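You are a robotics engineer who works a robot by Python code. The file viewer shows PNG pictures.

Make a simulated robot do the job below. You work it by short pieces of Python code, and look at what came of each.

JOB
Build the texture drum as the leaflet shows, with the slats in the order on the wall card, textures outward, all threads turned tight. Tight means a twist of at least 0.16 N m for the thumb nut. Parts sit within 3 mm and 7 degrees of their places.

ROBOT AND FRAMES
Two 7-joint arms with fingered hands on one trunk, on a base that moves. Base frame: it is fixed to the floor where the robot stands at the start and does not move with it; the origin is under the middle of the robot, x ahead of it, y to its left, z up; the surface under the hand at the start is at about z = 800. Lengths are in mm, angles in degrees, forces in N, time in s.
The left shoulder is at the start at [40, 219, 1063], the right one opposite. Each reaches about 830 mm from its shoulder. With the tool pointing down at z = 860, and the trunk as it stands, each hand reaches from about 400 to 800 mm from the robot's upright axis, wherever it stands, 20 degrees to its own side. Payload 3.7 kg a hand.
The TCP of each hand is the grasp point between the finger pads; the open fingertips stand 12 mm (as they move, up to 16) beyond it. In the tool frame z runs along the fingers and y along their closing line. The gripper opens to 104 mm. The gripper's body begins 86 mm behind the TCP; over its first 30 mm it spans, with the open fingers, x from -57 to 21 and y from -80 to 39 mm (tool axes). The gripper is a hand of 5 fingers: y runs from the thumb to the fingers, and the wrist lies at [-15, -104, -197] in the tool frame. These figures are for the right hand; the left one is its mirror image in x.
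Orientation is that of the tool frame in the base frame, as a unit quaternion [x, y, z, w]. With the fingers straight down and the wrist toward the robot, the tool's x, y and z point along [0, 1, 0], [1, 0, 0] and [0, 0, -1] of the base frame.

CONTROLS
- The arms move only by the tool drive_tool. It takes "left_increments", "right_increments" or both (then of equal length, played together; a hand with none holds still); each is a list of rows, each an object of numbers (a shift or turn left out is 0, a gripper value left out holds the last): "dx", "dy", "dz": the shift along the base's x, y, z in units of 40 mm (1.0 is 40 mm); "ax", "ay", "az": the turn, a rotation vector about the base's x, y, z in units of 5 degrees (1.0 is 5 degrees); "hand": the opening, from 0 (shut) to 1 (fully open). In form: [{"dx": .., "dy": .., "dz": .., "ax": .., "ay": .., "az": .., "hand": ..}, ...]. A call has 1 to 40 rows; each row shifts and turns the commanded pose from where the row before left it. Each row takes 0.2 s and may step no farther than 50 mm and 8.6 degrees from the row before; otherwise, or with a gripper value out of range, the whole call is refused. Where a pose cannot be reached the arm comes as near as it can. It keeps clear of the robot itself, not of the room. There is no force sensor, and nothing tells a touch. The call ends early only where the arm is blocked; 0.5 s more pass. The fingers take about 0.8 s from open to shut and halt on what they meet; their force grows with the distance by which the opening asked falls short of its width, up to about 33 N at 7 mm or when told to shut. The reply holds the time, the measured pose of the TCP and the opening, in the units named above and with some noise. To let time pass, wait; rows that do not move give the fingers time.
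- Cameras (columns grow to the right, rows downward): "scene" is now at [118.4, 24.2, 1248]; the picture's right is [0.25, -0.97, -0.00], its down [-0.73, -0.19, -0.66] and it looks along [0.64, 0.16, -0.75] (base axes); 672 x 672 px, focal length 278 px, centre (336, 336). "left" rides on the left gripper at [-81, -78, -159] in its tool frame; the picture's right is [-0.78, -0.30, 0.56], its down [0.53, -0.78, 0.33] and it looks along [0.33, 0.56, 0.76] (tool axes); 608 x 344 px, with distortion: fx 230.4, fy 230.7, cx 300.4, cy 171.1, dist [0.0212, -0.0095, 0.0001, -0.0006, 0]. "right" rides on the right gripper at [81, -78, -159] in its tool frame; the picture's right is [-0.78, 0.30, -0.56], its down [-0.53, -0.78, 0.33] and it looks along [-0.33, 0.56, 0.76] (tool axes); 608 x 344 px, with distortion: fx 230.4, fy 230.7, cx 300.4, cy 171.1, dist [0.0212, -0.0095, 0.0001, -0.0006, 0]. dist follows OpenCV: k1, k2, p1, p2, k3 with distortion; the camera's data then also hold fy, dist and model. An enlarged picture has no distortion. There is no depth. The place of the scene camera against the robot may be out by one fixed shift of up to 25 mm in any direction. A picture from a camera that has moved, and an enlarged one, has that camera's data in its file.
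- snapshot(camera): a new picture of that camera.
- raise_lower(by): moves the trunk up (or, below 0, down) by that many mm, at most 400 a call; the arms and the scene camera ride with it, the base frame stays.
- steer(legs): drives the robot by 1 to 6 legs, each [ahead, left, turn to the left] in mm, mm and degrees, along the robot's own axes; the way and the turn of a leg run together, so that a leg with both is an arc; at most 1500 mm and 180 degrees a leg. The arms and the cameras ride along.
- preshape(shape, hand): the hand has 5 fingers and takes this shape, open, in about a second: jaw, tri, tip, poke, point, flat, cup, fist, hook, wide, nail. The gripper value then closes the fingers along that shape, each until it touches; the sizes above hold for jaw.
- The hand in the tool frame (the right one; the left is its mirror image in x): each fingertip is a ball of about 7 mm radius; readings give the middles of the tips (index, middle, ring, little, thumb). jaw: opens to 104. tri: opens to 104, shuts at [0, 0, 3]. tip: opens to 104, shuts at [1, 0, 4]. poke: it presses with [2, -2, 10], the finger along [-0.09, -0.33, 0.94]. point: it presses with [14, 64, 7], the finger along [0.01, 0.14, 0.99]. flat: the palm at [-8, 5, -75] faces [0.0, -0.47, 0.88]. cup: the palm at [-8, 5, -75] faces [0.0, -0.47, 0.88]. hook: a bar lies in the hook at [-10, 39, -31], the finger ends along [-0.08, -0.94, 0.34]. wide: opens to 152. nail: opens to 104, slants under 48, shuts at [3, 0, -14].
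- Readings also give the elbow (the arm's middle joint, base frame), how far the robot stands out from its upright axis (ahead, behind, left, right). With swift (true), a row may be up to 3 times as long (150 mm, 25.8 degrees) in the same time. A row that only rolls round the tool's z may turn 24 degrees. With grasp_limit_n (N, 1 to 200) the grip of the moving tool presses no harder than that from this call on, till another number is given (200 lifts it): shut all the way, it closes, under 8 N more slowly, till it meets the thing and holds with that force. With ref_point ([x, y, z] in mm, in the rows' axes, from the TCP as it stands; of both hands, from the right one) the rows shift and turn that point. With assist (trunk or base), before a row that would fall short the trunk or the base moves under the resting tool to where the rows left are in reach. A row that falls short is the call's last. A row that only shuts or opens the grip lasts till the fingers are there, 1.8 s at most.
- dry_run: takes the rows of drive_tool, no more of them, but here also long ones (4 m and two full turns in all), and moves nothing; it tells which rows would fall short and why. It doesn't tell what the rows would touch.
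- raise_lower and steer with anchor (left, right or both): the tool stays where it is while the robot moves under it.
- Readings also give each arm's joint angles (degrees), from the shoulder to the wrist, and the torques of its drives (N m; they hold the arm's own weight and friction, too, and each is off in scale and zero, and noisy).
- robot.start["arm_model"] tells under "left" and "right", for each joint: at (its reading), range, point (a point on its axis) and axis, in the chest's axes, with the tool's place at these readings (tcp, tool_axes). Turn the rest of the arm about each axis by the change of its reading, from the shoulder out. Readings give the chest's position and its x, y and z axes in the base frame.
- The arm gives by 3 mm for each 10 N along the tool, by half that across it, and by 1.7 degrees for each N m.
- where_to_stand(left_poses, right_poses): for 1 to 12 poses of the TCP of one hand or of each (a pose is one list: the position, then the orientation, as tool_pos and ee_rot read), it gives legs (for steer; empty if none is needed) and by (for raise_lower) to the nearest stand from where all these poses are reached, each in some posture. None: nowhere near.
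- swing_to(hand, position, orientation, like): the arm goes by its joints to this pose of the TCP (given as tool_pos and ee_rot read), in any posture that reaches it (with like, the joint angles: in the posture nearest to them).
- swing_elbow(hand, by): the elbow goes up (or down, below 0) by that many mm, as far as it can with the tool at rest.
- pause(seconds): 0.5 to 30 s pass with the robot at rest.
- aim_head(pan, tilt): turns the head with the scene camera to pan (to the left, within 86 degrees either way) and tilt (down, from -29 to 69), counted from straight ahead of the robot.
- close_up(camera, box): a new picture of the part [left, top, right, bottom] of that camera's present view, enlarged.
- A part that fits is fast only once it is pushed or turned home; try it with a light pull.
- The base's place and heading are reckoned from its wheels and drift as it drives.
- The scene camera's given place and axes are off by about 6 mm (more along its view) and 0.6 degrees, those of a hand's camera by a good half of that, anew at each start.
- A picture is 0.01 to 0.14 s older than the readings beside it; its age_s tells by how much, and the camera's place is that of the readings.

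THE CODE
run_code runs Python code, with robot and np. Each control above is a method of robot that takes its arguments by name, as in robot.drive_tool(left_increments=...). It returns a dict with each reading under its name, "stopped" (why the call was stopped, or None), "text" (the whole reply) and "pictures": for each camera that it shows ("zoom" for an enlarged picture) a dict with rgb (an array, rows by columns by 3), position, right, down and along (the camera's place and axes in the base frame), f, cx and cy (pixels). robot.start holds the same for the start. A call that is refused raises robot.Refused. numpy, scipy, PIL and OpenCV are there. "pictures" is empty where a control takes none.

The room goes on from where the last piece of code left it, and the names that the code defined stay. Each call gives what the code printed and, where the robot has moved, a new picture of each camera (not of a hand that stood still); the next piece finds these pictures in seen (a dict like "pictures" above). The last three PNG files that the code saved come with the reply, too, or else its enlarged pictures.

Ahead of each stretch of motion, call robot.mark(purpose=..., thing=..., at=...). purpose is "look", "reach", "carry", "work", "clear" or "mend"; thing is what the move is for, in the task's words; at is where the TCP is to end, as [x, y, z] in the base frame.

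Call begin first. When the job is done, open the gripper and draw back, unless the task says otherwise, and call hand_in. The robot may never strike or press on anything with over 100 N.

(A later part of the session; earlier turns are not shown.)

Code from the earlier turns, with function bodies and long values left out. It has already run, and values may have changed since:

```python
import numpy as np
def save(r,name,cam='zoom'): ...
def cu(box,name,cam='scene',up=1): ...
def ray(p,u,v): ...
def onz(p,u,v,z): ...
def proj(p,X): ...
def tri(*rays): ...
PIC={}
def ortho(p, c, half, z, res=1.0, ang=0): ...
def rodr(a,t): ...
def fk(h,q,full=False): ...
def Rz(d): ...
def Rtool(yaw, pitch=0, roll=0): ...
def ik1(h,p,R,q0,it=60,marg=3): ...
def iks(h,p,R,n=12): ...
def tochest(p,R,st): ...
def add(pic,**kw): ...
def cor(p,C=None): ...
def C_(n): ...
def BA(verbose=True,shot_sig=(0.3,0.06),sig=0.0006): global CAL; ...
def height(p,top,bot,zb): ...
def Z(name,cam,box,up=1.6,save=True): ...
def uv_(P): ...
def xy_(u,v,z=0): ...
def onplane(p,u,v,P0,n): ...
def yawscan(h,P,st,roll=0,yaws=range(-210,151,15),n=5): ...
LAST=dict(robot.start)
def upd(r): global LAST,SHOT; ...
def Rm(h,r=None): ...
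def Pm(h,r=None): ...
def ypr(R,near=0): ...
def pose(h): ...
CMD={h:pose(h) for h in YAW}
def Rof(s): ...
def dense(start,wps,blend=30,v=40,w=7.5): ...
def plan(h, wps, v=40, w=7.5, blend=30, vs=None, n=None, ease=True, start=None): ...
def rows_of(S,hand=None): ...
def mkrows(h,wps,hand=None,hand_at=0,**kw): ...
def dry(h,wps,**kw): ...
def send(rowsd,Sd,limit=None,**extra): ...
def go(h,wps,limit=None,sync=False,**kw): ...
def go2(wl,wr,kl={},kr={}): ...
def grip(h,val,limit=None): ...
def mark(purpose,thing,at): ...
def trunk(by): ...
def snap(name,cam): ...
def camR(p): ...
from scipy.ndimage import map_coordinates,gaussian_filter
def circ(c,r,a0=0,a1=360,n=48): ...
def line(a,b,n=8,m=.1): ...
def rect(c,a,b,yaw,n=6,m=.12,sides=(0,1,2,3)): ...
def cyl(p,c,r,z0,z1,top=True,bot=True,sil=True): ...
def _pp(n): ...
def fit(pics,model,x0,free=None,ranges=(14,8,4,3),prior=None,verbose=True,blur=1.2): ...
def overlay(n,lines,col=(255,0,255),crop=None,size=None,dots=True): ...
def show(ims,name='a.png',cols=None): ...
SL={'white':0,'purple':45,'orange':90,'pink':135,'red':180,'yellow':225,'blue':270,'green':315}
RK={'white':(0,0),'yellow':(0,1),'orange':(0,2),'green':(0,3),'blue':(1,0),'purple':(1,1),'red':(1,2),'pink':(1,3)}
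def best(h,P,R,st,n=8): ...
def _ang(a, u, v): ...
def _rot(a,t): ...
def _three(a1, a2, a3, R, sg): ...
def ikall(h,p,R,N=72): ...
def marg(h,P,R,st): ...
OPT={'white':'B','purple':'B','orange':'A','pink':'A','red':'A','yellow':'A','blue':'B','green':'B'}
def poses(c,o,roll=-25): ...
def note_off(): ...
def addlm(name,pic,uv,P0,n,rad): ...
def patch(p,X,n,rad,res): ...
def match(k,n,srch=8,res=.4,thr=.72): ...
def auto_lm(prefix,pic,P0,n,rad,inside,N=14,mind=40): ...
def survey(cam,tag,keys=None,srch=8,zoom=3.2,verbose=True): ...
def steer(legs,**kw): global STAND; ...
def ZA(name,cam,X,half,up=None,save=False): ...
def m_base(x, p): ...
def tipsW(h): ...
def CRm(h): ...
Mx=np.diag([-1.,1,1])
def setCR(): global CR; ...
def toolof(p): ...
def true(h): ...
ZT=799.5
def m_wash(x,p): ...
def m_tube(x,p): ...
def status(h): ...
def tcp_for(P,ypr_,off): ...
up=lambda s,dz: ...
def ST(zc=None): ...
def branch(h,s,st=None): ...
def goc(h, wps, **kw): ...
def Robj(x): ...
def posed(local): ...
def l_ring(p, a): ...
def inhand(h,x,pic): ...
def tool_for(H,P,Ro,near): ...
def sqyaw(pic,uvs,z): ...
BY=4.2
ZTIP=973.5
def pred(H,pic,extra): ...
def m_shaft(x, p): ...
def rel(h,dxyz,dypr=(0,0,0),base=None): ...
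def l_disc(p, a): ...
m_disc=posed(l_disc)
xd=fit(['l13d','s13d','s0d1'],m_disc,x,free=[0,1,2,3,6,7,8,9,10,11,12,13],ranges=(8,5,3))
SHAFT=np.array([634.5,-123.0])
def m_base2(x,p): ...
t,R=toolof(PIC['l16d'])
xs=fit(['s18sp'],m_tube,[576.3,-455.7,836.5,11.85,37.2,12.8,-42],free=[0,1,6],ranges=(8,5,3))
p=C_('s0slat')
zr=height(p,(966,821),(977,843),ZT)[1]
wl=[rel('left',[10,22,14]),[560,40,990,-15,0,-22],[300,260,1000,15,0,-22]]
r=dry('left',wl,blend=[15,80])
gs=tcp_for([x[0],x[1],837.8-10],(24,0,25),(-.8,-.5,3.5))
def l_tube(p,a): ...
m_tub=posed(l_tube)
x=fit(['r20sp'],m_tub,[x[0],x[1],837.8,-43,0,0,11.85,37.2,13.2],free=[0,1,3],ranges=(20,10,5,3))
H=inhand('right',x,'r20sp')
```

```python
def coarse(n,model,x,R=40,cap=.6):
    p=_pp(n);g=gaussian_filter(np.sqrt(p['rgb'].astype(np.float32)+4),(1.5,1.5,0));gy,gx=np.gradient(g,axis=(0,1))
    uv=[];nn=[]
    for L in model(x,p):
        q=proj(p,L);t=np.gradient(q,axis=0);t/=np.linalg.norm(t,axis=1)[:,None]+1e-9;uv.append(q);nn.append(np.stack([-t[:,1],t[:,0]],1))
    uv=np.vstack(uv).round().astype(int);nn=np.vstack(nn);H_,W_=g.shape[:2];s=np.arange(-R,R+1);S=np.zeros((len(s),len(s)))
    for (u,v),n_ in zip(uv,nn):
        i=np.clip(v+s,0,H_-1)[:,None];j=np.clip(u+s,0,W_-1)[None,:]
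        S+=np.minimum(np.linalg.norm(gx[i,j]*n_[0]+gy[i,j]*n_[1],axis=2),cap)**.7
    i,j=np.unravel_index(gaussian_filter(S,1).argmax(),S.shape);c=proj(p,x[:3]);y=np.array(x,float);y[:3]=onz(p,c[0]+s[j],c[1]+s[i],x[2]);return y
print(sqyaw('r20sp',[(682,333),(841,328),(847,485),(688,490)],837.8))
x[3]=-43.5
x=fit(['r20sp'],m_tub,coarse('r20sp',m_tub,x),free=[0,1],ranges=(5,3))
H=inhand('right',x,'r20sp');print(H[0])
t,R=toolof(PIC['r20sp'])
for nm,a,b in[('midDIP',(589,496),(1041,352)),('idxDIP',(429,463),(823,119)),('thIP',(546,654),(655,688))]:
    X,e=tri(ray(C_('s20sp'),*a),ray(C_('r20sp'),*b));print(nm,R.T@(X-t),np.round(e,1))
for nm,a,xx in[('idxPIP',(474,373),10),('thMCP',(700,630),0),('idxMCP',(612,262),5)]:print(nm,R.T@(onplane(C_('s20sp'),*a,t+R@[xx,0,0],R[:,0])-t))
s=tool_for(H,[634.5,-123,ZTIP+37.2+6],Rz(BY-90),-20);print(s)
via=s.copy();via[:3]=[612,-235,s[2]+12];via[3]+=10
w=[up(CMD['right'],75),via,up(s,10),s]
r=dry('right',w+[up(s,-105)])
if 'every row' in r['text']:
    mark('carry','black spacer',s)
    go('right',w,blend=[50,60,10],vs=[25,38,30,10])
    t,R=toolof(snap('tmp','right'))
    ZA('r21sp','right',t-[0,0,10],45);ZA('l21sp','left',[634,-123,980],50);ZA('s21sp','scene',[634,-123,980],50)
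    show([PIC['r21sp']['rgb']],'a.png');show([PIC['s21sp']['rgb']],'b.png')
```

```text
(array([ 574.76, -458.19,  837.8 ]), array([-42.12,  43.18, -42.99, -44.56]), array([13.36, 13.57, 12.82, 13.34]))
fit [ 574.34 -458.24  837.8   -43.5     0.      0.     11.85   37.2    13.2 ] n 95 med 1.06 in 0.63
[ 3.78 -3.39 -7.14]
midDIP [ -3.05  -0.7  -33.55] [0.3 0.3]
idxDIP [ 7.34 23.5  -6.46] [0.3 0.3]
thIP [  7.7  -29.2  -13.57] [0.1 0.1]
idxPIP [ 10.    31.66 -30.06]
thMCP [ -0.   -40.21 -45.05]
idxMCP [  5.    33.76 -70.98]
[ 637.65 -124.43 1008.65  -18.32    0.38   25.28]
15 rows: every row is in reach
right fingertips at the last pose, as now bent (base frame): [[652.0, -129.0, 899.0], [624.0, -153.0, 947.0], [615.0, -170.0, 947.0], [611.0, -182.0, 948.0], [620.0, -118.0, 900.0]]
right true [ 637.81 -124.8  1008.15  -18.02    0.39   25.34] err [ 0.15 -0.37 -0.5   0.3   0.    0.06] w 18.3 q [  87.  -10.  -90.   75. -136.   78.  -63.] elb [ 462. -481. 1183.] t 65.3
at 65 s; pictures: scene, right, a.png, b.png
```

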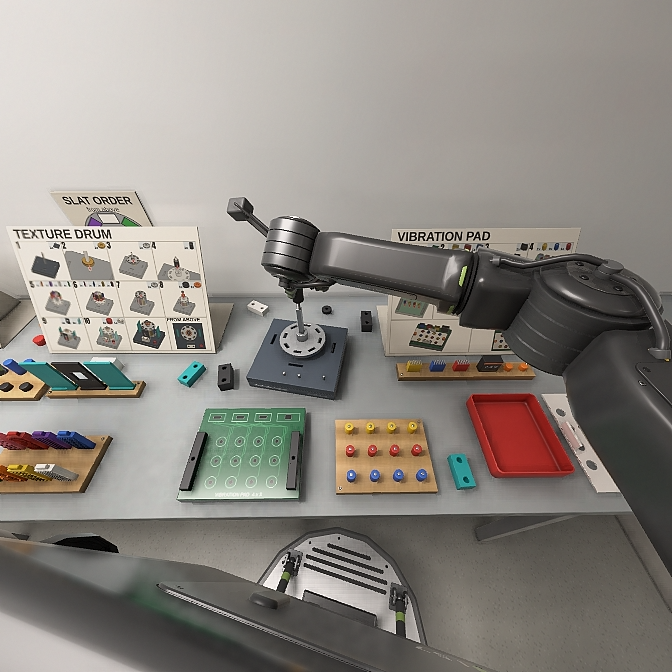

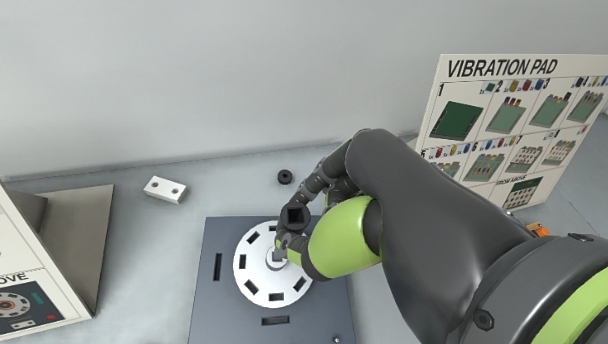

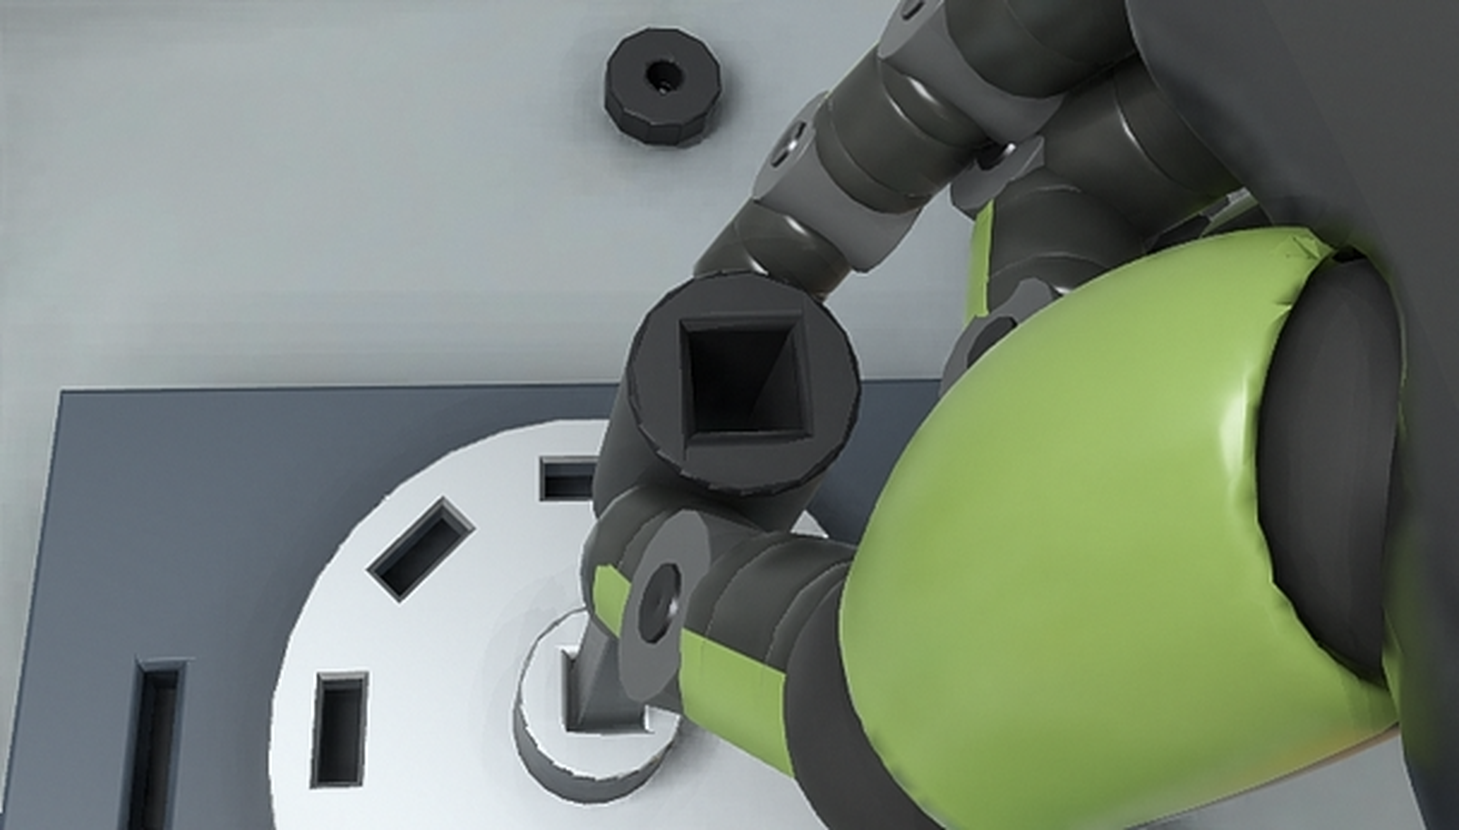

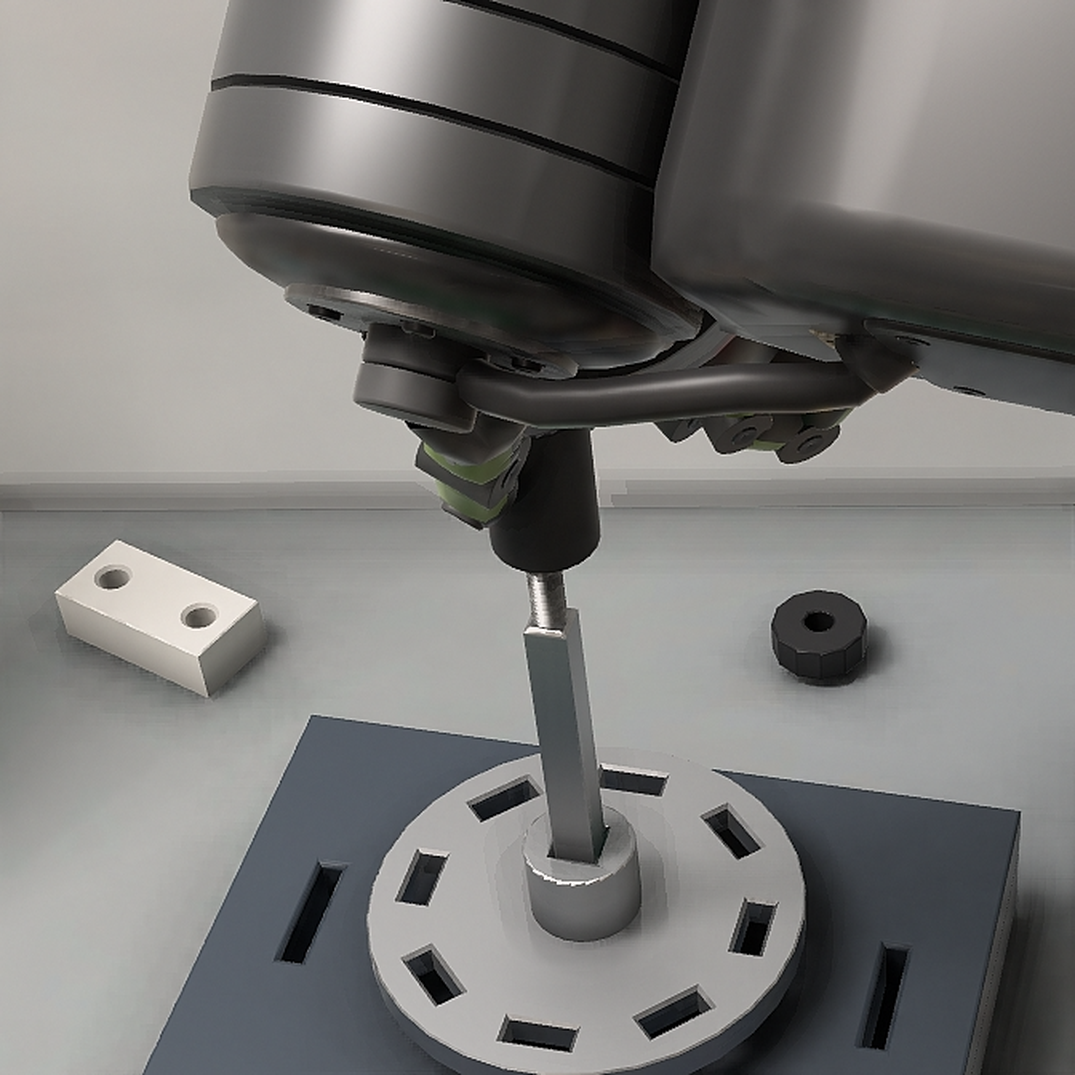

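```python
x0=pred(H,'r21sp',[11.85,37.2,13.2]);print(x0)
x=fit(['r21sp'],m_tub,coarse('r21sp',m_tub,x0),free=[0,1],ranges=(5,3))
def l_tube2(p,a): return cyl(p,(0,0),a[0],-a[1],-12,top=False,sil=True)
xs2=fit(['s21sp'],posed(l_tube2),x,free=[0,1,4],ranges=(10,5,3))
x3=fit(['r21sp','s21sp'],m_tub,x,free=[0,1,2,4,5],ranges=(8,5,3))
print(sqyaw('r21sp',[(679,318),(806,313),(813,440),(686,446)],x[2]))
ZA('r21b','right',[620,-122,850],105)
dr=fit(['r21b'],m_disc,np.r_[634.5,-123,859.4,3.7,0,0,xd[6:]],free=[0,1,2,3],ranges=(10,5,3))
ds=fit(['s21sp'],m_shaft,[*SHAFT,BY,885,954],free=[0,1],ranges=(8,4));dd=fit(['s21sp'],m_disc,np.r_[634.5,-123,859.4,3.7,0,0,xd[6:]],free=[0,1,3],ranges=(10,5,3))
print('bottom',x3[:3]+Robj(x3)@[0,0,-37.2])
show([overlay('r21sp',m_tub(x3,C_('r21sp')),crop=40,size=600),overlay('s21sp',m_tub(x3,C_('s21sp')),crop=40,size=600)],'a.png')
```

```text
[ 634.64 -123.39 1016.2   -85.5     0.06   -0.02   11.85   37.2    13.2 ]
fit [ 634.99 -123.72 1016.2   -85.5     0.06   -0.02   11.85   37.2    13.2 ] n 98 med 0.92 in 0.67
fit [ 635.87 -124.41 1016.2   -85.5     0.78   -0.02   11.85   37.2    13.2 ] n 34 med 0.24 in 0.94
fit [ 634.91 -123.79 1016.31  -85.5     0.74   -1.19   11.85   37.2    13.2 ] n 184 med 0.92 in 0.77
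(array([ 634.98, -123.92, 1016.2 ]), array([6.34, 2.07, 5.91, 4.28]), array([13.26, 13.62, 12.73, 13.5 ]))
fit [ 635.4  -121.57  858.1     3.82    0.      0.     54.5    43.09    8.67   18.62   13.62   21.55   12.25    9.3 ] n 340 med 0.42 in 0.9
fit [ 628.41 -125.9     4.2   885.    954.  ] n 39 med 0.17 in 0.95
fit [ 634.74 -122.68  859.4     3.7     0.      0.     54.5    43.09    8.67   18.62   13.62   21.55   12.25    9.3 ] n 344 med 0.34 in 0.94
bottom [ 635.68 -123.31  979.12]
at 65 s; pictures: a.png
```

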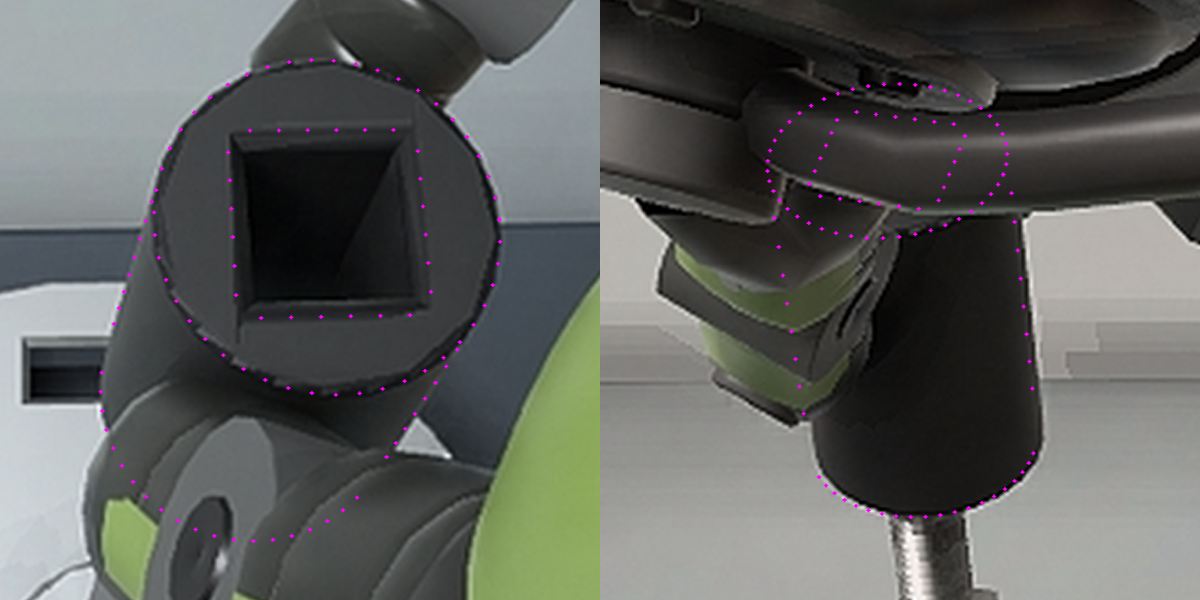

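```python
mark('carry','black spacer',rel('right',[0,1.6,-98]))
go('right',[rel('right',[-.2,1.6,-3]),rel('right',[-.2,1.6,-40])],v=7,blend=2)
t,R=toolof(snap('tmp','right'))
ZA('r22sp','right',t-[0,0,10],45);ZA('s22sp','scene',[634,-123,950],50)
x=fit(['r22sp'],m_tub,coarse('r22sp',m_tub,pred(H,'r22sp',[11.85,37.2,13.2])),free=[0,1,2],ranges=(5,3));print(inhand('right',x,'r22sp')[0],H[0],LAST['right_fingertips'])
show([PIC['r22sp']['rgb']],'a.png')
```

```text
right true [ 637.09 -122.87  967.25  -18.13    0.4    25.53] err [-0.36 -0.03 -1.4   0.2   0.02  0.26] w 18.3 q [  84.  -11.  -94.   74. -139.   75.  -61.] elb [ 461. -477. 1164.] t 66.9
fit [ 634.04 -121.78  975.56  -85.6     0.24   -0.1    11.85   37.2    13.2 ] n 99 med 0.76 in 0.83
[ 3.67 -3.18 -7.48] [ 3.78 -3.39 -7.14] [[0.4, 14.3, 4.3], [-7.4, -3.4, -58.9], [-25.1, -4.1, -66.4], [-37.3, -5.0, -71.6], [0.1, -18.3, 3.2]]
at 67 s; pictures: scene, right, a.png
```

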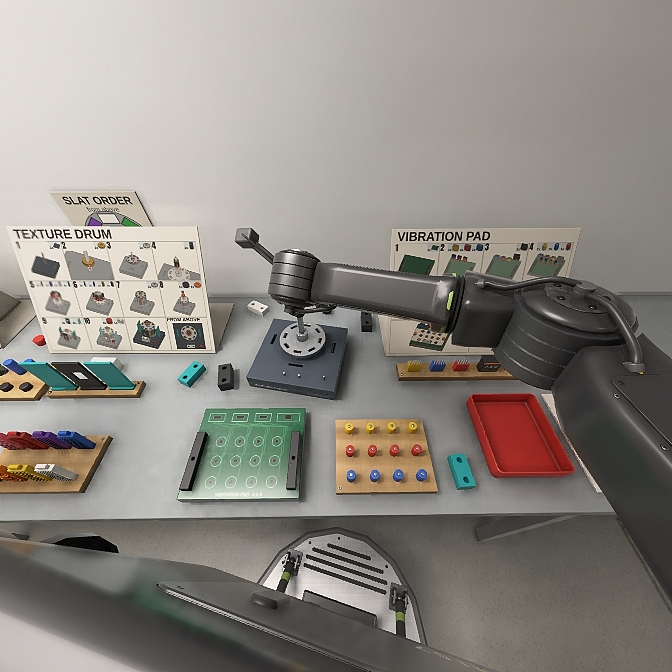

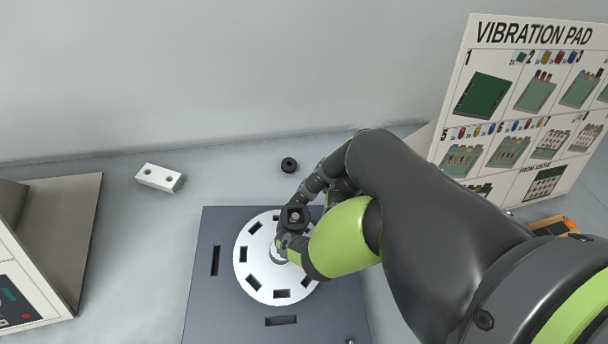

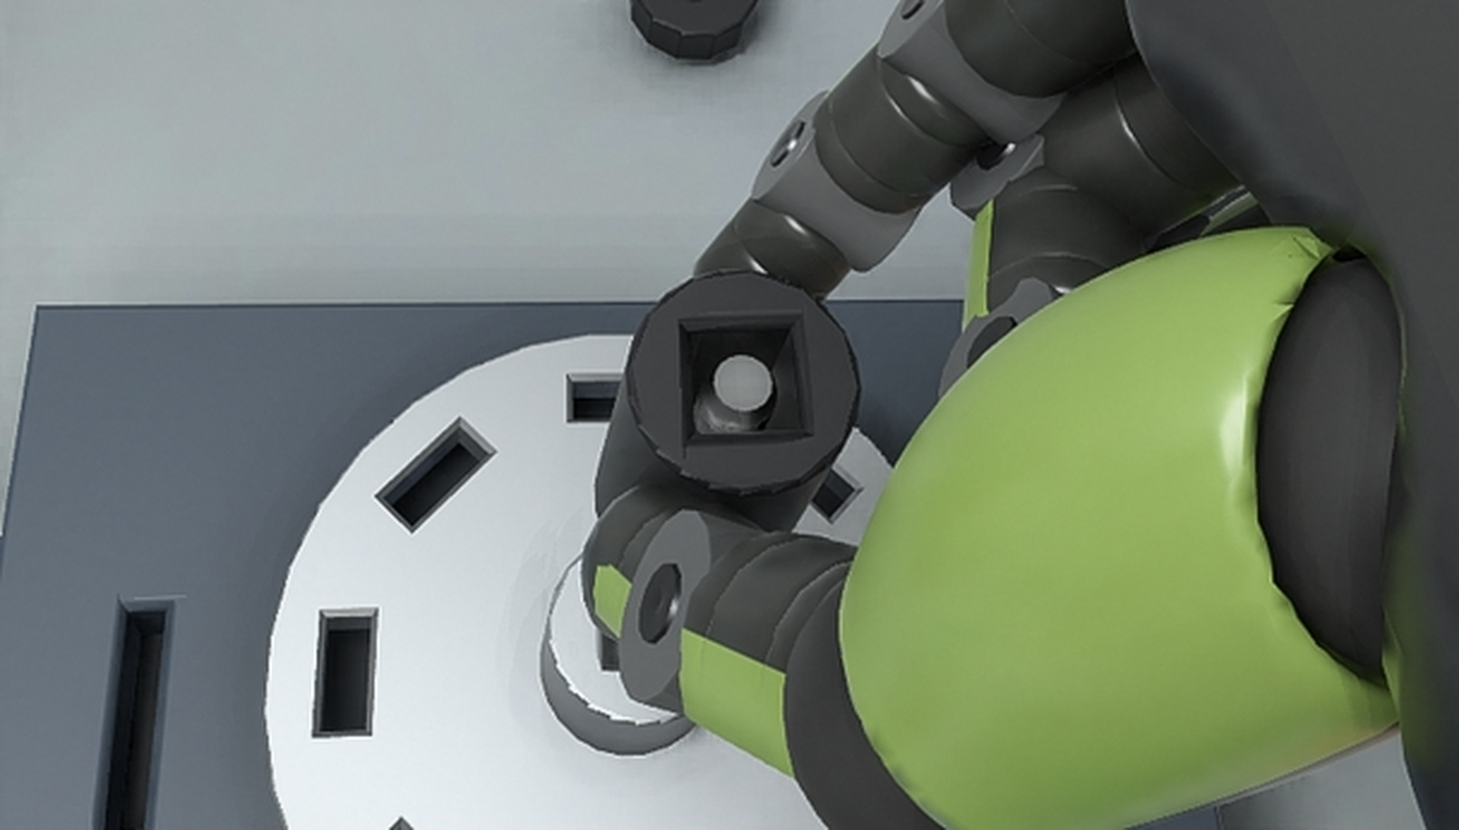

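```python
go('right',[rel('right',[0,0,-48]),rel('right',[0,0,-59])],vs=[16,5],blend=2)
ZA('r23sp','right',true('right')[:3],45);ZA('l23sp','left',[634,-123,900],55)
x=fit(['r23sp'],m_tub,coarse('r23sp',m_tub,pred(H,'r23sp',[11.85,37.2,13.2])),free=[0,1,2],ranges=(5,3));print(inhand('right',x,'r23sp')[0],H[0],LAST['right_fingertips'])
show([PIC['l23sp']['rgb']],'a.png')
```

```text
right true [ 637.   -124.38  910.26  -18.25    0.33   25.42] err [-0.45 -1.55  0.61  0.08 -0.06  0.15] w 17.9 q [  78.  -12.  -99.   70. -143.   70.  -58.] elb [ 452. -472. 1135.] t 68.4
fit [ 635.08 -121.77  919.57  -85.72    0.16    0.01   11.85   37.2    13.2 ] n 89 med 0.52 in 0.76
[ 5.7  -2.59 -7.62] [ 3.78 -3.39 -7.14] [[4.6, 13.5, 4.3], [-7.4, -3.4, -58.9], [-25.1, -4.1, -66.4], [-37.3, -5.0, -71.6], [0.5, -18.3, 3.1]]
at 68 s; pictures: scene, right, a.png
```

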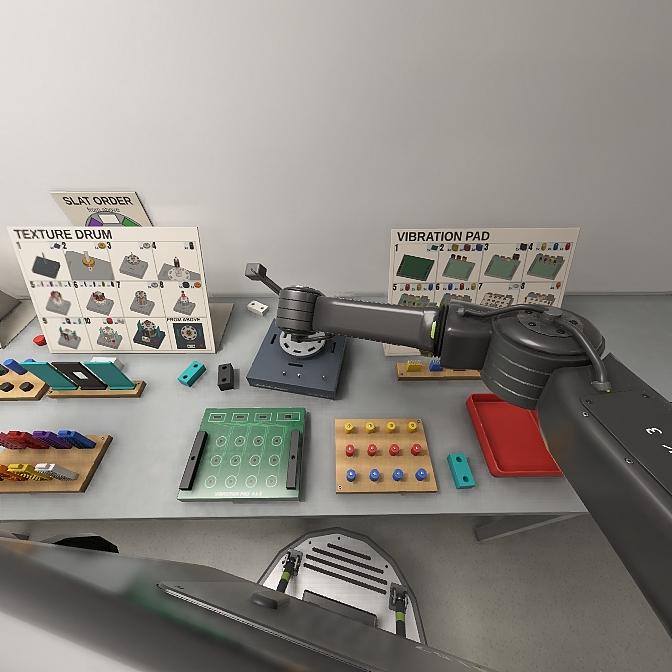

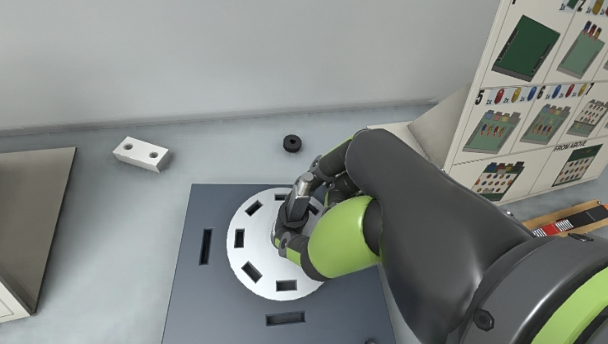

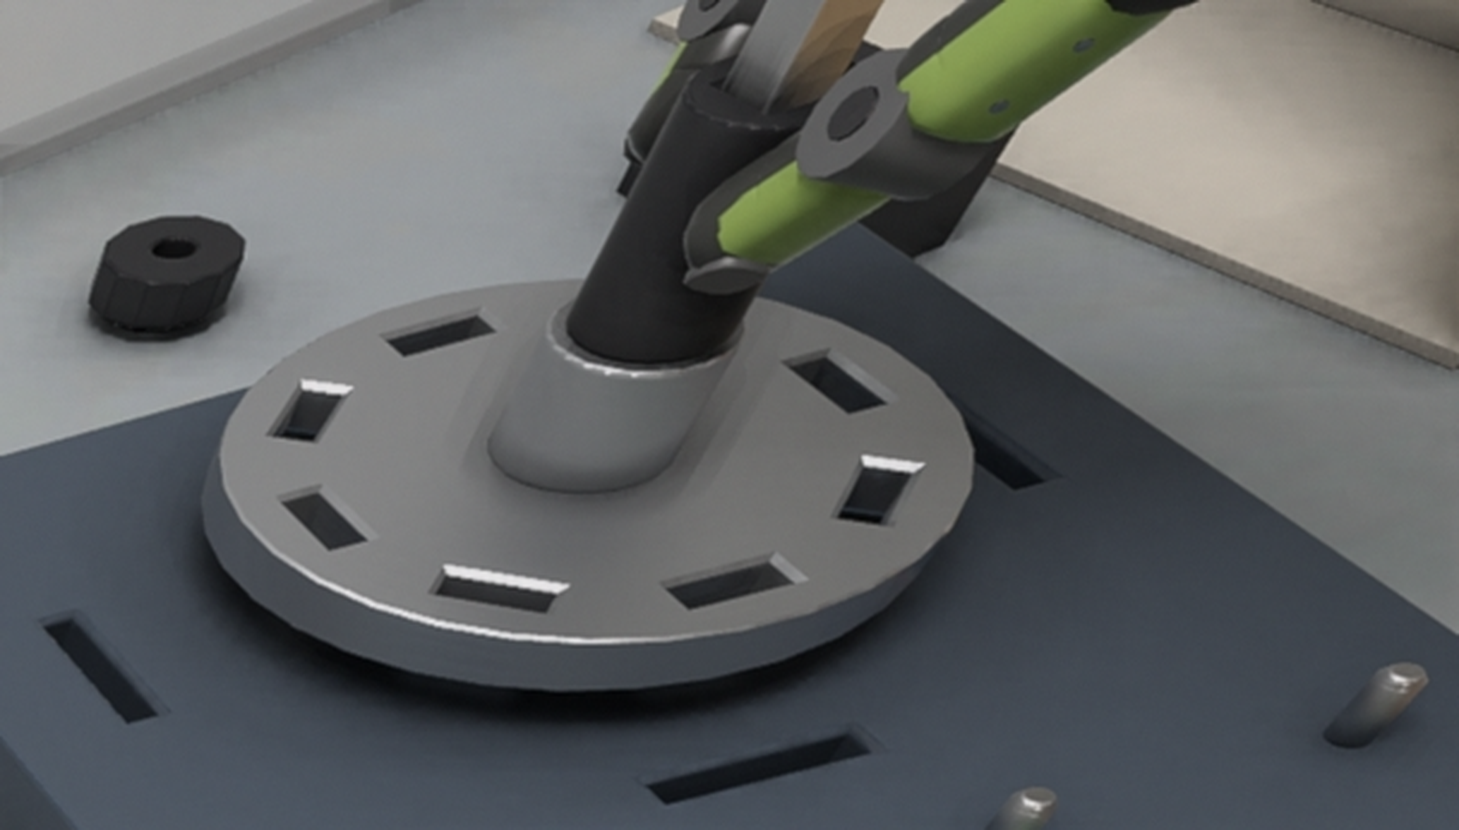

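```python
mark('clear','black spacer',[592,-340,962])
grip('right',0.42)
go('right',[rel('right',[-12,-30,16]),[592,-340,962,25,0,25]],blend=15,vs=[18,40])
note_off()
ZA('r24','right',[634,-123,890],75);ZA('s24','scene',[634,-123,890],75)
D0=np.r_[634.5,-123,859.4,3.7,0,0,xd[6:]]
d=fit(['r24','s24'],m_disc,D0,free=range(6),ranges=(10,5,3))
x=fit(['r24','s24'],m_tub,[634.5,-123,918.5,4,0,0,11.85,37.2,13.2],free=[0,1,2],ranges=(10,5,3))
ZA('l24rack','left',xy_(312,185,860),100)
show([PIC['r24']['rgb']],'a.png');show([PIC['l24rack']['rgb']],'b.png')
```

```text
right true [ 637.87 -123.55  908.44  -18.2     0.39   25.4 ] err [ 0.41 -0.72 -1.21  0.12  0.    0.12] w 45.4 q [  78.  -12.  -99.   70. -143.   70.  -58.] elb [ 451. -472. 1135.] t 69.9
[[-0.5, 29.1, 3.9], [-8.9, -3.6, -46.9], [-25.3, -6.9, -55.5], [-35.6, -9.4, -61.7], [-0.4, -29.7, 3.6]]
right true [ 590.1  -341.68  962.34   25.04    0.12   24.8 ] err [-1.9  -1.68  0.34  0.04  0.12 -0.2 ] w 44.6 q [  91.   38. -104.  106. -111.   35. -116.] elb [ 417. -734. 1204.] t 73.0
fit [ 632.98 -124.13  859.64    3.52   -0.15    0.07   54.5    43.09    8.67   18.62   13.62   21.55   12.25    9.3 ] n 587 med 0.67 in 0.78
fit [ 633.25 -123.68  918.63    4.      0.      0.     11.85   37.2    13.2 ] n 176 med 0.52 in 0.8
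at 73 s; pictures: scene, right, a.png, b.png
```

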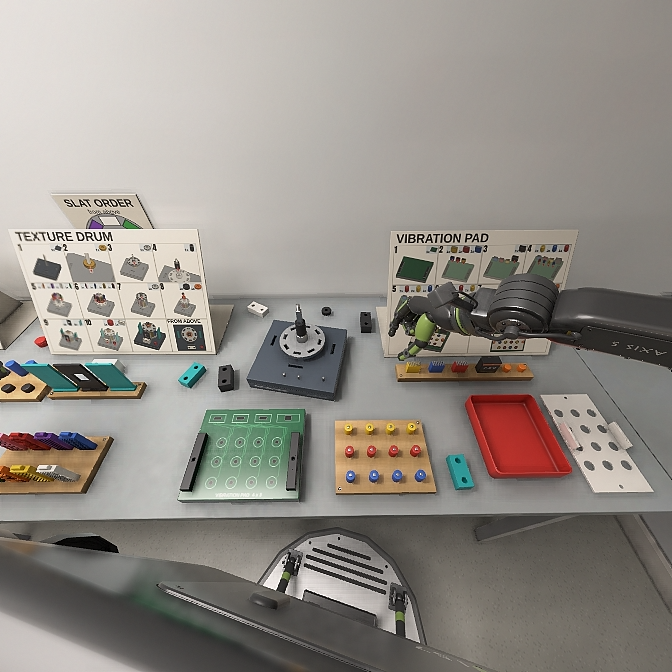

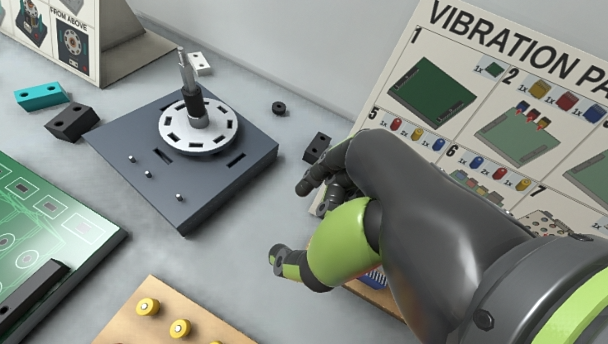

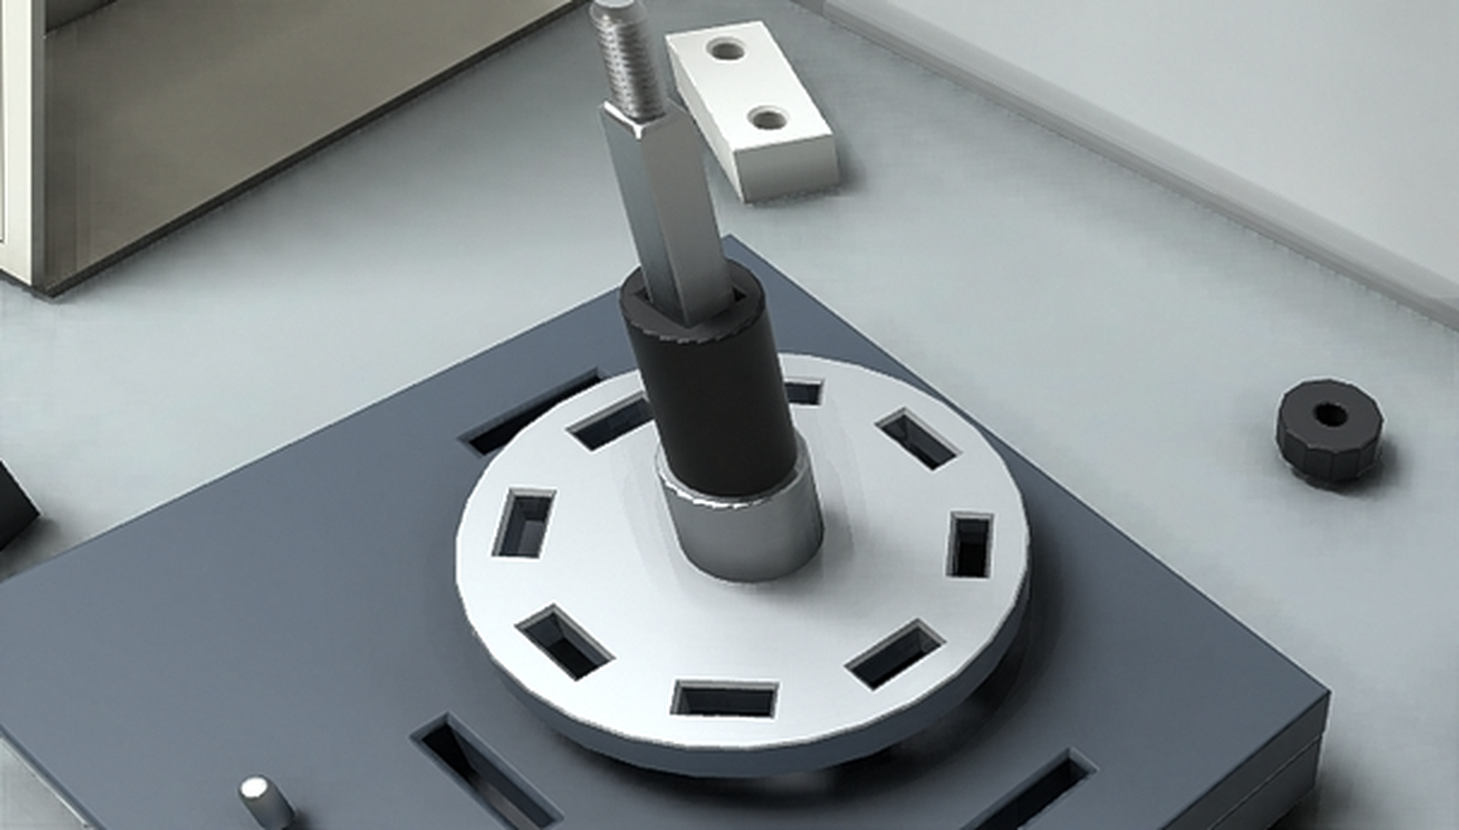

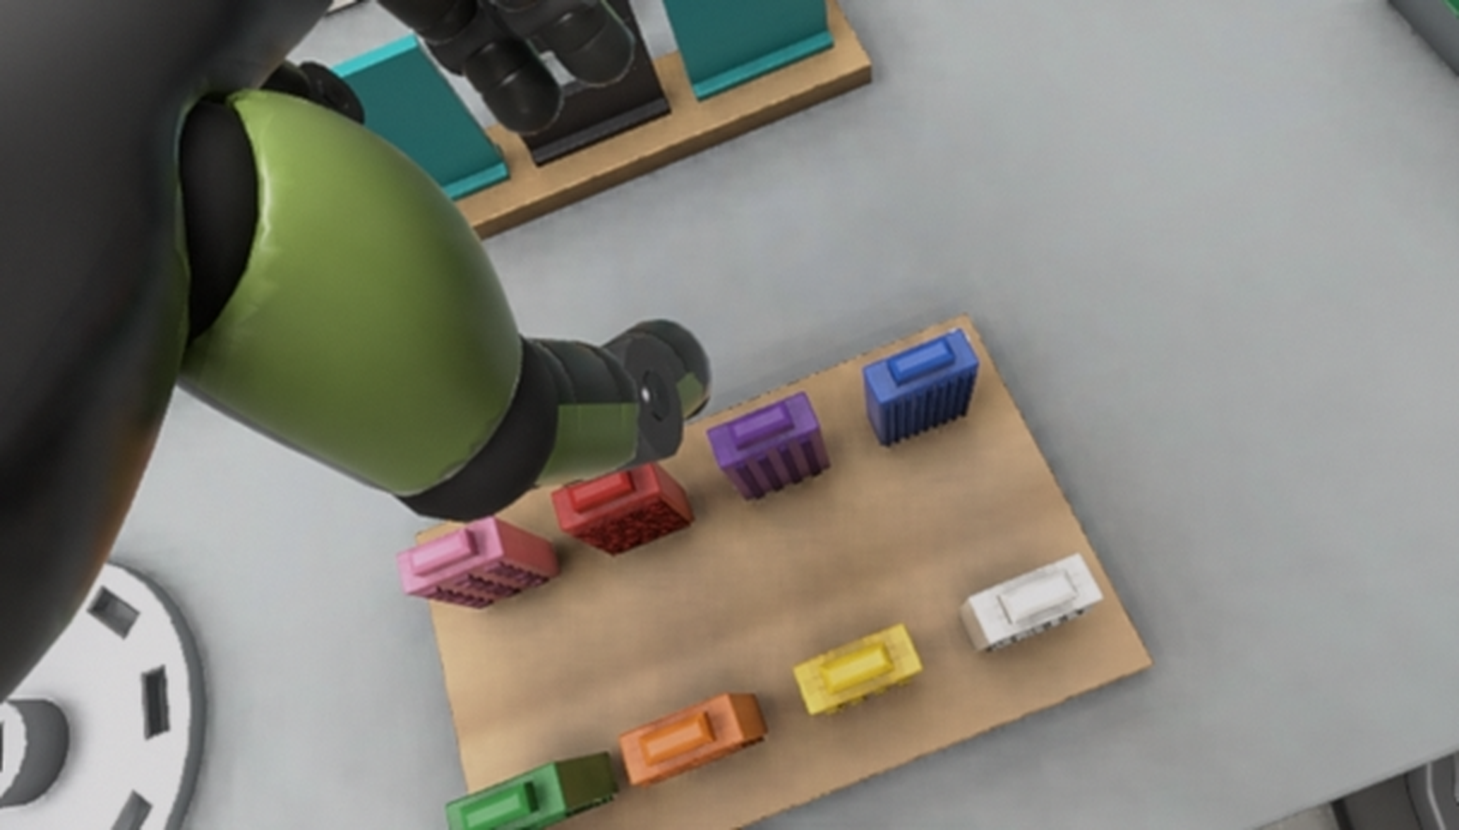

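```python
def boxedges(p,c,size,n=10,m=.1,skip_bottom=False,only_top=False):
    c=np.array(c,float);h=np.array(size,float)/2;o=p['position']-c;L=[]
    vis={(a,s):s*o[a]>h[a] for a in range(3) for s in(1,-1)}
    if 'vis' in p:vis=p['vis']
    for a in range(3):
        b,d=[k for k in range(3) if k!=a]
        for sb in(1,-1):
            for sd in(1,-1):
                if not(vis[b,sb] or vis[d,sd]):continue
                top=(d==2 and sd==1);bot=(d==2 and sd==-1)
                if (skip_bottom and bot) or (only_top and not top):continue
                e0=np.zeros(3);e0[b]=sb*h[b];e0[d]=sd*h[d];e1=e0.copy();e0[a]=-h[a];e1[a]=h[a]
                L.append(line(c+e0,c+e1,max(4,int(n*size[a]/20)),m))
    return L
def posedfix(local,x0,pics):
    # visibility frozen at the first guess
    V={}
    for n in pics:
        p=_pp(n);V[id(p['rgb'])]=Robj(x0).T@(p['position']-np.array(x0[:3]))
    def m(x,p):
        R=Robj(x);c=np.array(x[:3]);o=V.get(id(p['rgb']))
        if o is None:o=R.T@(p['position']-c)
        return [L@R.T+c for L in local({'position':o},x[6:])]
    return m
SD=[10.,28,59,5.2,15,6]
def l_slat(p,a): # origin: centre of the top shoulder; local x away from the texture
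    q=dict(p);h=np.array(SD[:3])/2;o=p['position']-[0,0,-h[2]];q['vis']={(k,s):s*o[k]>h[k] for k in range(3) for s in(1,-1)}
    ns=[a[0],a[1],a[2]];c=np.array([0,0,-a[2]/2]);hh=np.array(ns)/2;L=[]
    for k in range(3):
        b,d=[j for j in range(3) if j!=k]
        for sb in(1,-1):
            for sd in(1,-1):
                if not(q['vis'][b,sb] or q['vis'][d,sd]):continue
                e0=np.zeros(3);e0[b]=sb*hh[b];e0[d]=sd*hh[d];e1=e0.copy();e0[k]=-hh[k];e1[k]=hh[k]
                L.append(line(c+e0,c+e1,[6,14,22][k],[.15,.07,.04][k]))
    return L+rect([0,0,a[5]],a[3],a[4],0,n=5)
SP={}
for c in RK:
    r_,k=RK[c];x0=np.r_[xy_(284.6+56.5*r_,120.7+44.2*k,871.8),15.3,0,0,SD]
    out=[]
    for n in['l24rack','s0slat']:
        m=posedfix(l_slat,x0,[n]);out.append(fit([n],m,coarse(n,m,x0,R=14),free=[0,1,3],ranges=(5,3),verbose=False))
    m=posedfix(l_slat,x0,['l24rack','s0slat','l4d'])
    x=fit(['l24rack','s0slat','l4d'],m,(out[0]+out[1])/2,free=[0,1,2,3,6,7,8,9,10,11],ranges=(5,3),verbose=False);SP[c]=x
    print(c,uv_(out[0][:3]),uv_(out[1][:3]),uv_(x[:3]),x[3:])
show([overlay(n,sum([posed(l_slat)(SP[c],C_(n)) for c in SP],[])) for n in['s0slat']],'a.png')
```

```text
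white [284.92 118.3  871.8 ] [285.19 120.85 871.8 ] [284.82 119.62 872.21] [16.18  0.    0.    9.98 25.8  59.32  5.38 15.23  7.13]
yellow [285.03 163.05 871.8 ] [284.97 165.15 871.8 ] [284.64 164.84 872.48] [15.49  0.    0.    9.55 27.76 60.07  6.36 17.35  5.75]
orange [284.65 207.26 871.8 ] [284.45 209.58 871.8 ] [284.33 208.32 872.14] [15.14  0.    0.    9.58 26.03 59.44  4.9  14.74  6.15]
green [284.52 251.79 871.8 ] [284.16 254.05 871.8 ] [283.75 252.78 872.69] [16.7   0.    0.   10.11 26.17 59.19  4.07 15.29  5.48]
blue [341.6  118.61 871.8 ] [341.54 121.12 871.8 ] [340.   119.97 874.54] [16.02  0.    0.   10.18 27.37 59.29  6.46 15.56  7.92]
purple [341.46 162.95 871.8 ] [341.28 165.4  871.8 ] [339.95 163.76 874.15] [15.82  0.    0.   10.31 28.06 58.92  5.2  14.46  7.13]
red [340.98 207.61 871.8 ] [340.92 209.66 871.8 ] [340.11 207.9  873.25] [14.61  0.    0.    9.18 26.37 59.71  6.37 15.13  6.66]
pink [340.99 252.   871.8 ] [340.71 254.17 871.8 ] [339.52 252.55 873.75] [15.5   0.    0.    9.87 27.19 59.37  6.02 18.09  7.31]
at 73 s; pictures: a.png
```

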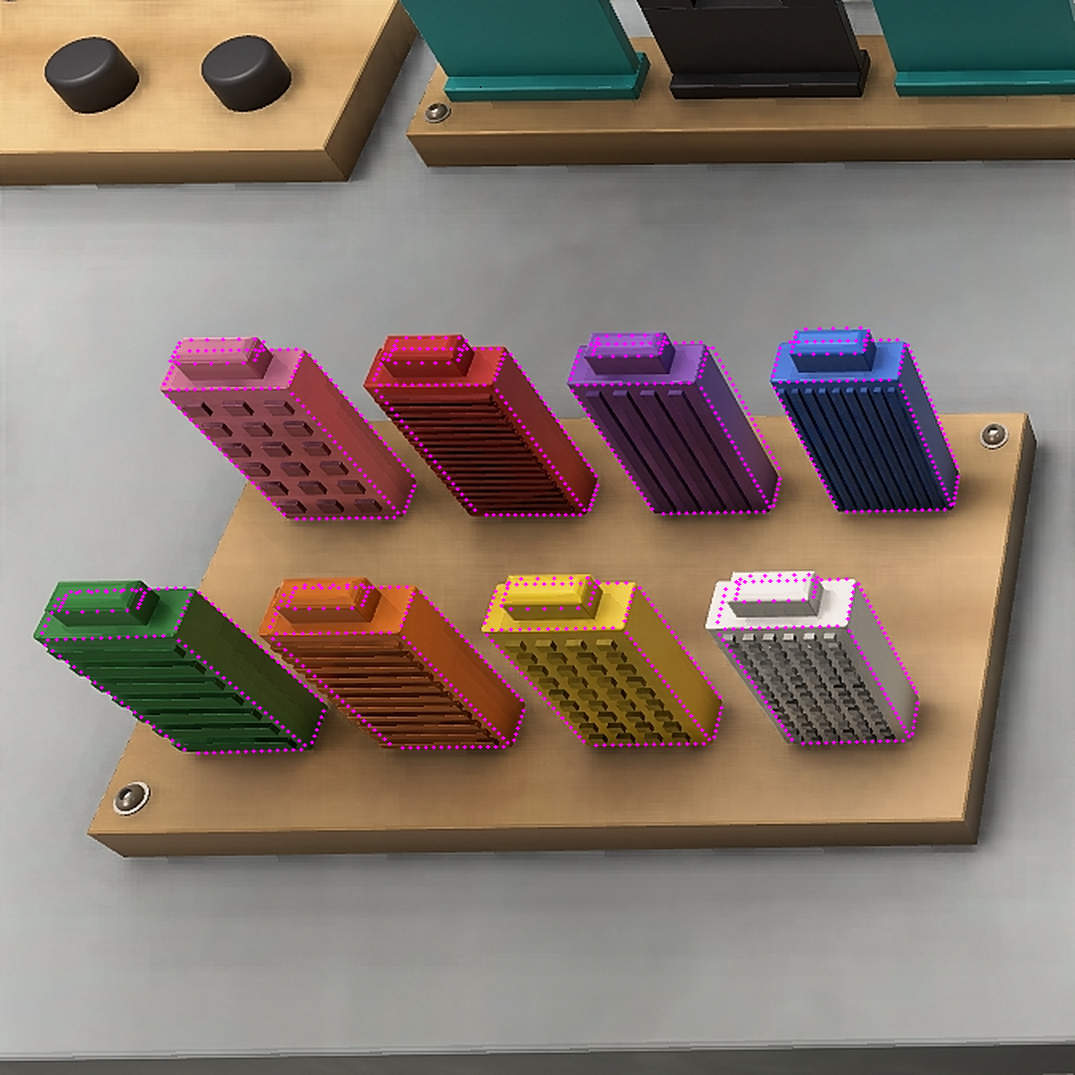

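```python
SD=[10.,28,59,5,15,7]
def caps(w):  # right-hand tool frame; w = gap between the pads
    a=w/2+7;b=w/2+8.4
    it=[0,a,4];iD=[1,a+9.5,-11];iP=[2,a*.62+23,-35];iM=[6,31,-77]
    tt=[0,-b,3];tI=[0,-(b*.85+15),-16];tM=[0,-(b*.3+35),-50];tB=[4,-42,-85]
    return [(it,iD,7.5),(iD,iP,8.5),(iP,iM,9),(tt,tI,9),(tI,tM,10),(tM,tB,16),([0,-b-3,11],[0,-b-9,7],2),
      ([-12,31,-29],[-11,3,-29],8.5),([-11,3,-29],[-9,-4,-47],8),([-12,31,-29],[-12,28,-75],9),
      ([-30,25,-36],[-28,-2,-38],8.5),([-30,25,-36],[-30,24,-78],9),([-46,15,-45],[-42,-5,-45],8),([-46,15,-45],[-47,14,-84],9),
      ([8,22,-86],[8,-30,-105],14),([-44,14,-92],[-44,-35,-115],14)]
def sdbox(P,c,size,yaw):
    q=np.abs((P-np.array(c))@Rz(yaw))-np.array(size)/2
    return np.linalg.norm(np.maximum(q,0),axis=1)+np.minimum(q.max(1),0)
def clear(h,s,w,boxes,skip=()):
    R=Rof(s);out={}
    for i,(a,b,r) in enumerate(caps(w)):
        if i in skip:continue
        L=line(a,b,9,0)
        if h=='left':L=L@Mx
        P=s[:3]+L@R.T
        for k,B in boxes.items():out[k]=min(out.get(k,(1e9,0)),(round(float(sdbox(P,*B).min()-r),1),i))
    return out
ZD=859.4;DY=3.7;RS=43.1
def slot(c,D=None):
    D=D0 if D is None else D;th=D[3]+SL[c]
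    return np.r_[np.array(D[:2])+(Rz(th)@[RS,0,0])[:2],D[2]+59],th+180
def slatgrasp(P,yaw,o,roll=-20,d=6.5,off=2.5,near=0,pitch=0):
    y=yaw if o=='A' else yaw+180;y+=360*np.round((near-y)/360)
    l=Rz(y)@[0,1,0];return tcp_for(np.array(P)+off*l-[0,0,d],(y,pitch,roll),(0,-.5,3.5))
def drumboxes(names):
    B={'shaft':([*D0[:2],900],[10,10,113],BY),'thread':([*D0[:2],965],[7.5,7.5,17],BY),'spacer':([*D0[:2],889],[22,22,59],BY)}
    for c in names:
        P,y=slot(c);B[c]=(P-[0,0,29.5],[10,28,59],y);B[c+'T']=(P+[0,0,3.5],[6,16,7],y)
    return B
for c,o in[('pink','A'),('red','A'),('green','B'),('blue','B')]:
    for roll,off in[(-15,3),(-20,2.5),(-24,2)]:
        s=slatgrasp(*slot(c),o,roll,6.5,off);B=drumboxes([k for k in SL if k!=c])
        r=clear('left',s,19,B);print(c,roll,sorted([(v,k) for k,v in r.items()])[:4])
def rackpose(c):
    r_,k=RK[c];return xy_(284.7+56.5*r_,119.3+44.4*k,872),15.4
seq=['orange','purple','white','green','pink','blue','yellow','red']
for c in seq:
    g=slatgrasp(*rackpose(c),OPT[c],near=15 if OPT[c]=='A' else -165);p=slatgrasp(*slot(c),OPT[c],near=0)
    print(c,round(g[3]),round(p[3]),branch('left',g).split('|')[1],'||',branch('left',p))
```

```text
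pink -15 [((-0.5, 0), 'spacer'), ((0.4, 2), 'shaft'), ((2.6, 2), 'thread'), ((6.5, 7), 'orangeT')]
pink -20 [((-0.4, 0), 'spacer'), ((2.3, 2), 'shaft'), ((4.7, 7), 'orangeT'), ((5.0, 2), 'thread')]
pink -24 [((-0.4, 0), 'spacer'), ((3.1, 7), 'orangeT'), ((3.4, 1), 'shaft'), ((5.1, 11), 'purpleT')]
red -15 [((-1.5, 2), 'shaft'), ((1.0, 1), 'spacer'), ((1.2, 2), 'thread'), ((6.5, 7), 'pinkT')]
red -20 [((0.7, 1), 'spacer'), ((0.8, 1), 'shaft'), ((4.1, 2), 'thread'), ((4.7, 7), 'pinkT')]
red -24 [((0.5, 1), 'spacer'), ((1.7, 1), 'shaft'), ((3.1, 7), 'pinkT'), ((5.1, 11), 'orangeT')]
green -15 [((-4.0, 5), 'thread'), ((-3.5, 5), 'shaft'), ((-1.6, 3), 'spacer'), ((8.8, 3), 'white')]
green -20 [((-1.5, 3), 'spacer'), ((-0.8, 5), 'shaft'), ((-0.2, 5), 'thread'), ((7.5, 7), 'whiteT')]
green -24 [((-1.6, 3), 'spacer'), ((1.5, 4), 'shaft'), ((2.7, 5), 'thread'), ((6.0, 7), 'whiteT')]
blue -15 [((-2.9, 5), 'thread'), ((-2.2, 4), 'shaft'), ((-0.1, 3), 'spacer'), ((8.8, 3), 'green')]
blue -20 [((-0.9, 4), 'shaft'), ((-0.3, 3), 'spacer'), ((1.0, 5), 'thread'), ((7.5, 7), 'greenT')]
blue -24 [((-0.5, 3), 'spacer'), ((-0.3, 4), 'shaft'), ((4.0, 5), 'thread'), ((6.0, 7), 'greenT')]
orange 15 -86  m 37 [ 133   68  104   86  -98  -76 -127] || d 589 m 28 [  87   31 -116   38  -30   87   97] | m 25 [ 82  32 -99  38 136 -90 -79]
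purple -165 49  m 28 [  86    5  116   98 -129  -55  121] || d 396 m 25 [  95   47 -118  107 -139   68  -47] | m 37 [ 78  51 -96 107  36 -76 123]
white -165 4  m 30 [ -11  104  -34  114   94  -83 -139] || d 439 m 45 [  80   55  -96   96 -119   39 -115] | m 48 [ 40  43 -37  96  49 -64  42]
green -165 -41  m 39 [  73   17  108   93 -113  -60  102] || d 517 m 26 [  94   42 -119   72  -38   39  146] | m 58 [ 67  44 -71  72 104 -57 -19]
pink 15 -41  m 41 [ -11  106  -86   68 -123  -61 -107] || d 471 m 24 [  94   58 -116   87  -46   40  148] | m 56 [ 62  59 -70  87 108 -55 -20]
blue -165 -86  m 27 [ -39  105   -4  103   99  -86 -143] || d 580 m 35 [  87   26 -112   45  -33   79  106] | m 31 [ 81  27 -95  45 133 -83 -69]
yellow 15 49  m 37 [ 133   63  106   97  -95  -74 -135] || d 347 m 24 [  94   41 -117  118 -140   81  -35] | m 26 [ 78  45 -98 118  34 -89 135]
red 15 4  m 36 [  -3  111  -88   82 -123  -53 -113] || d 357 m 28 [  25   50  -29  116 -135   68 -129] | m 28 [ 22  46 -24 116  43 -71  48]
at 73 s; pictures: none, as the robot has not moved
```

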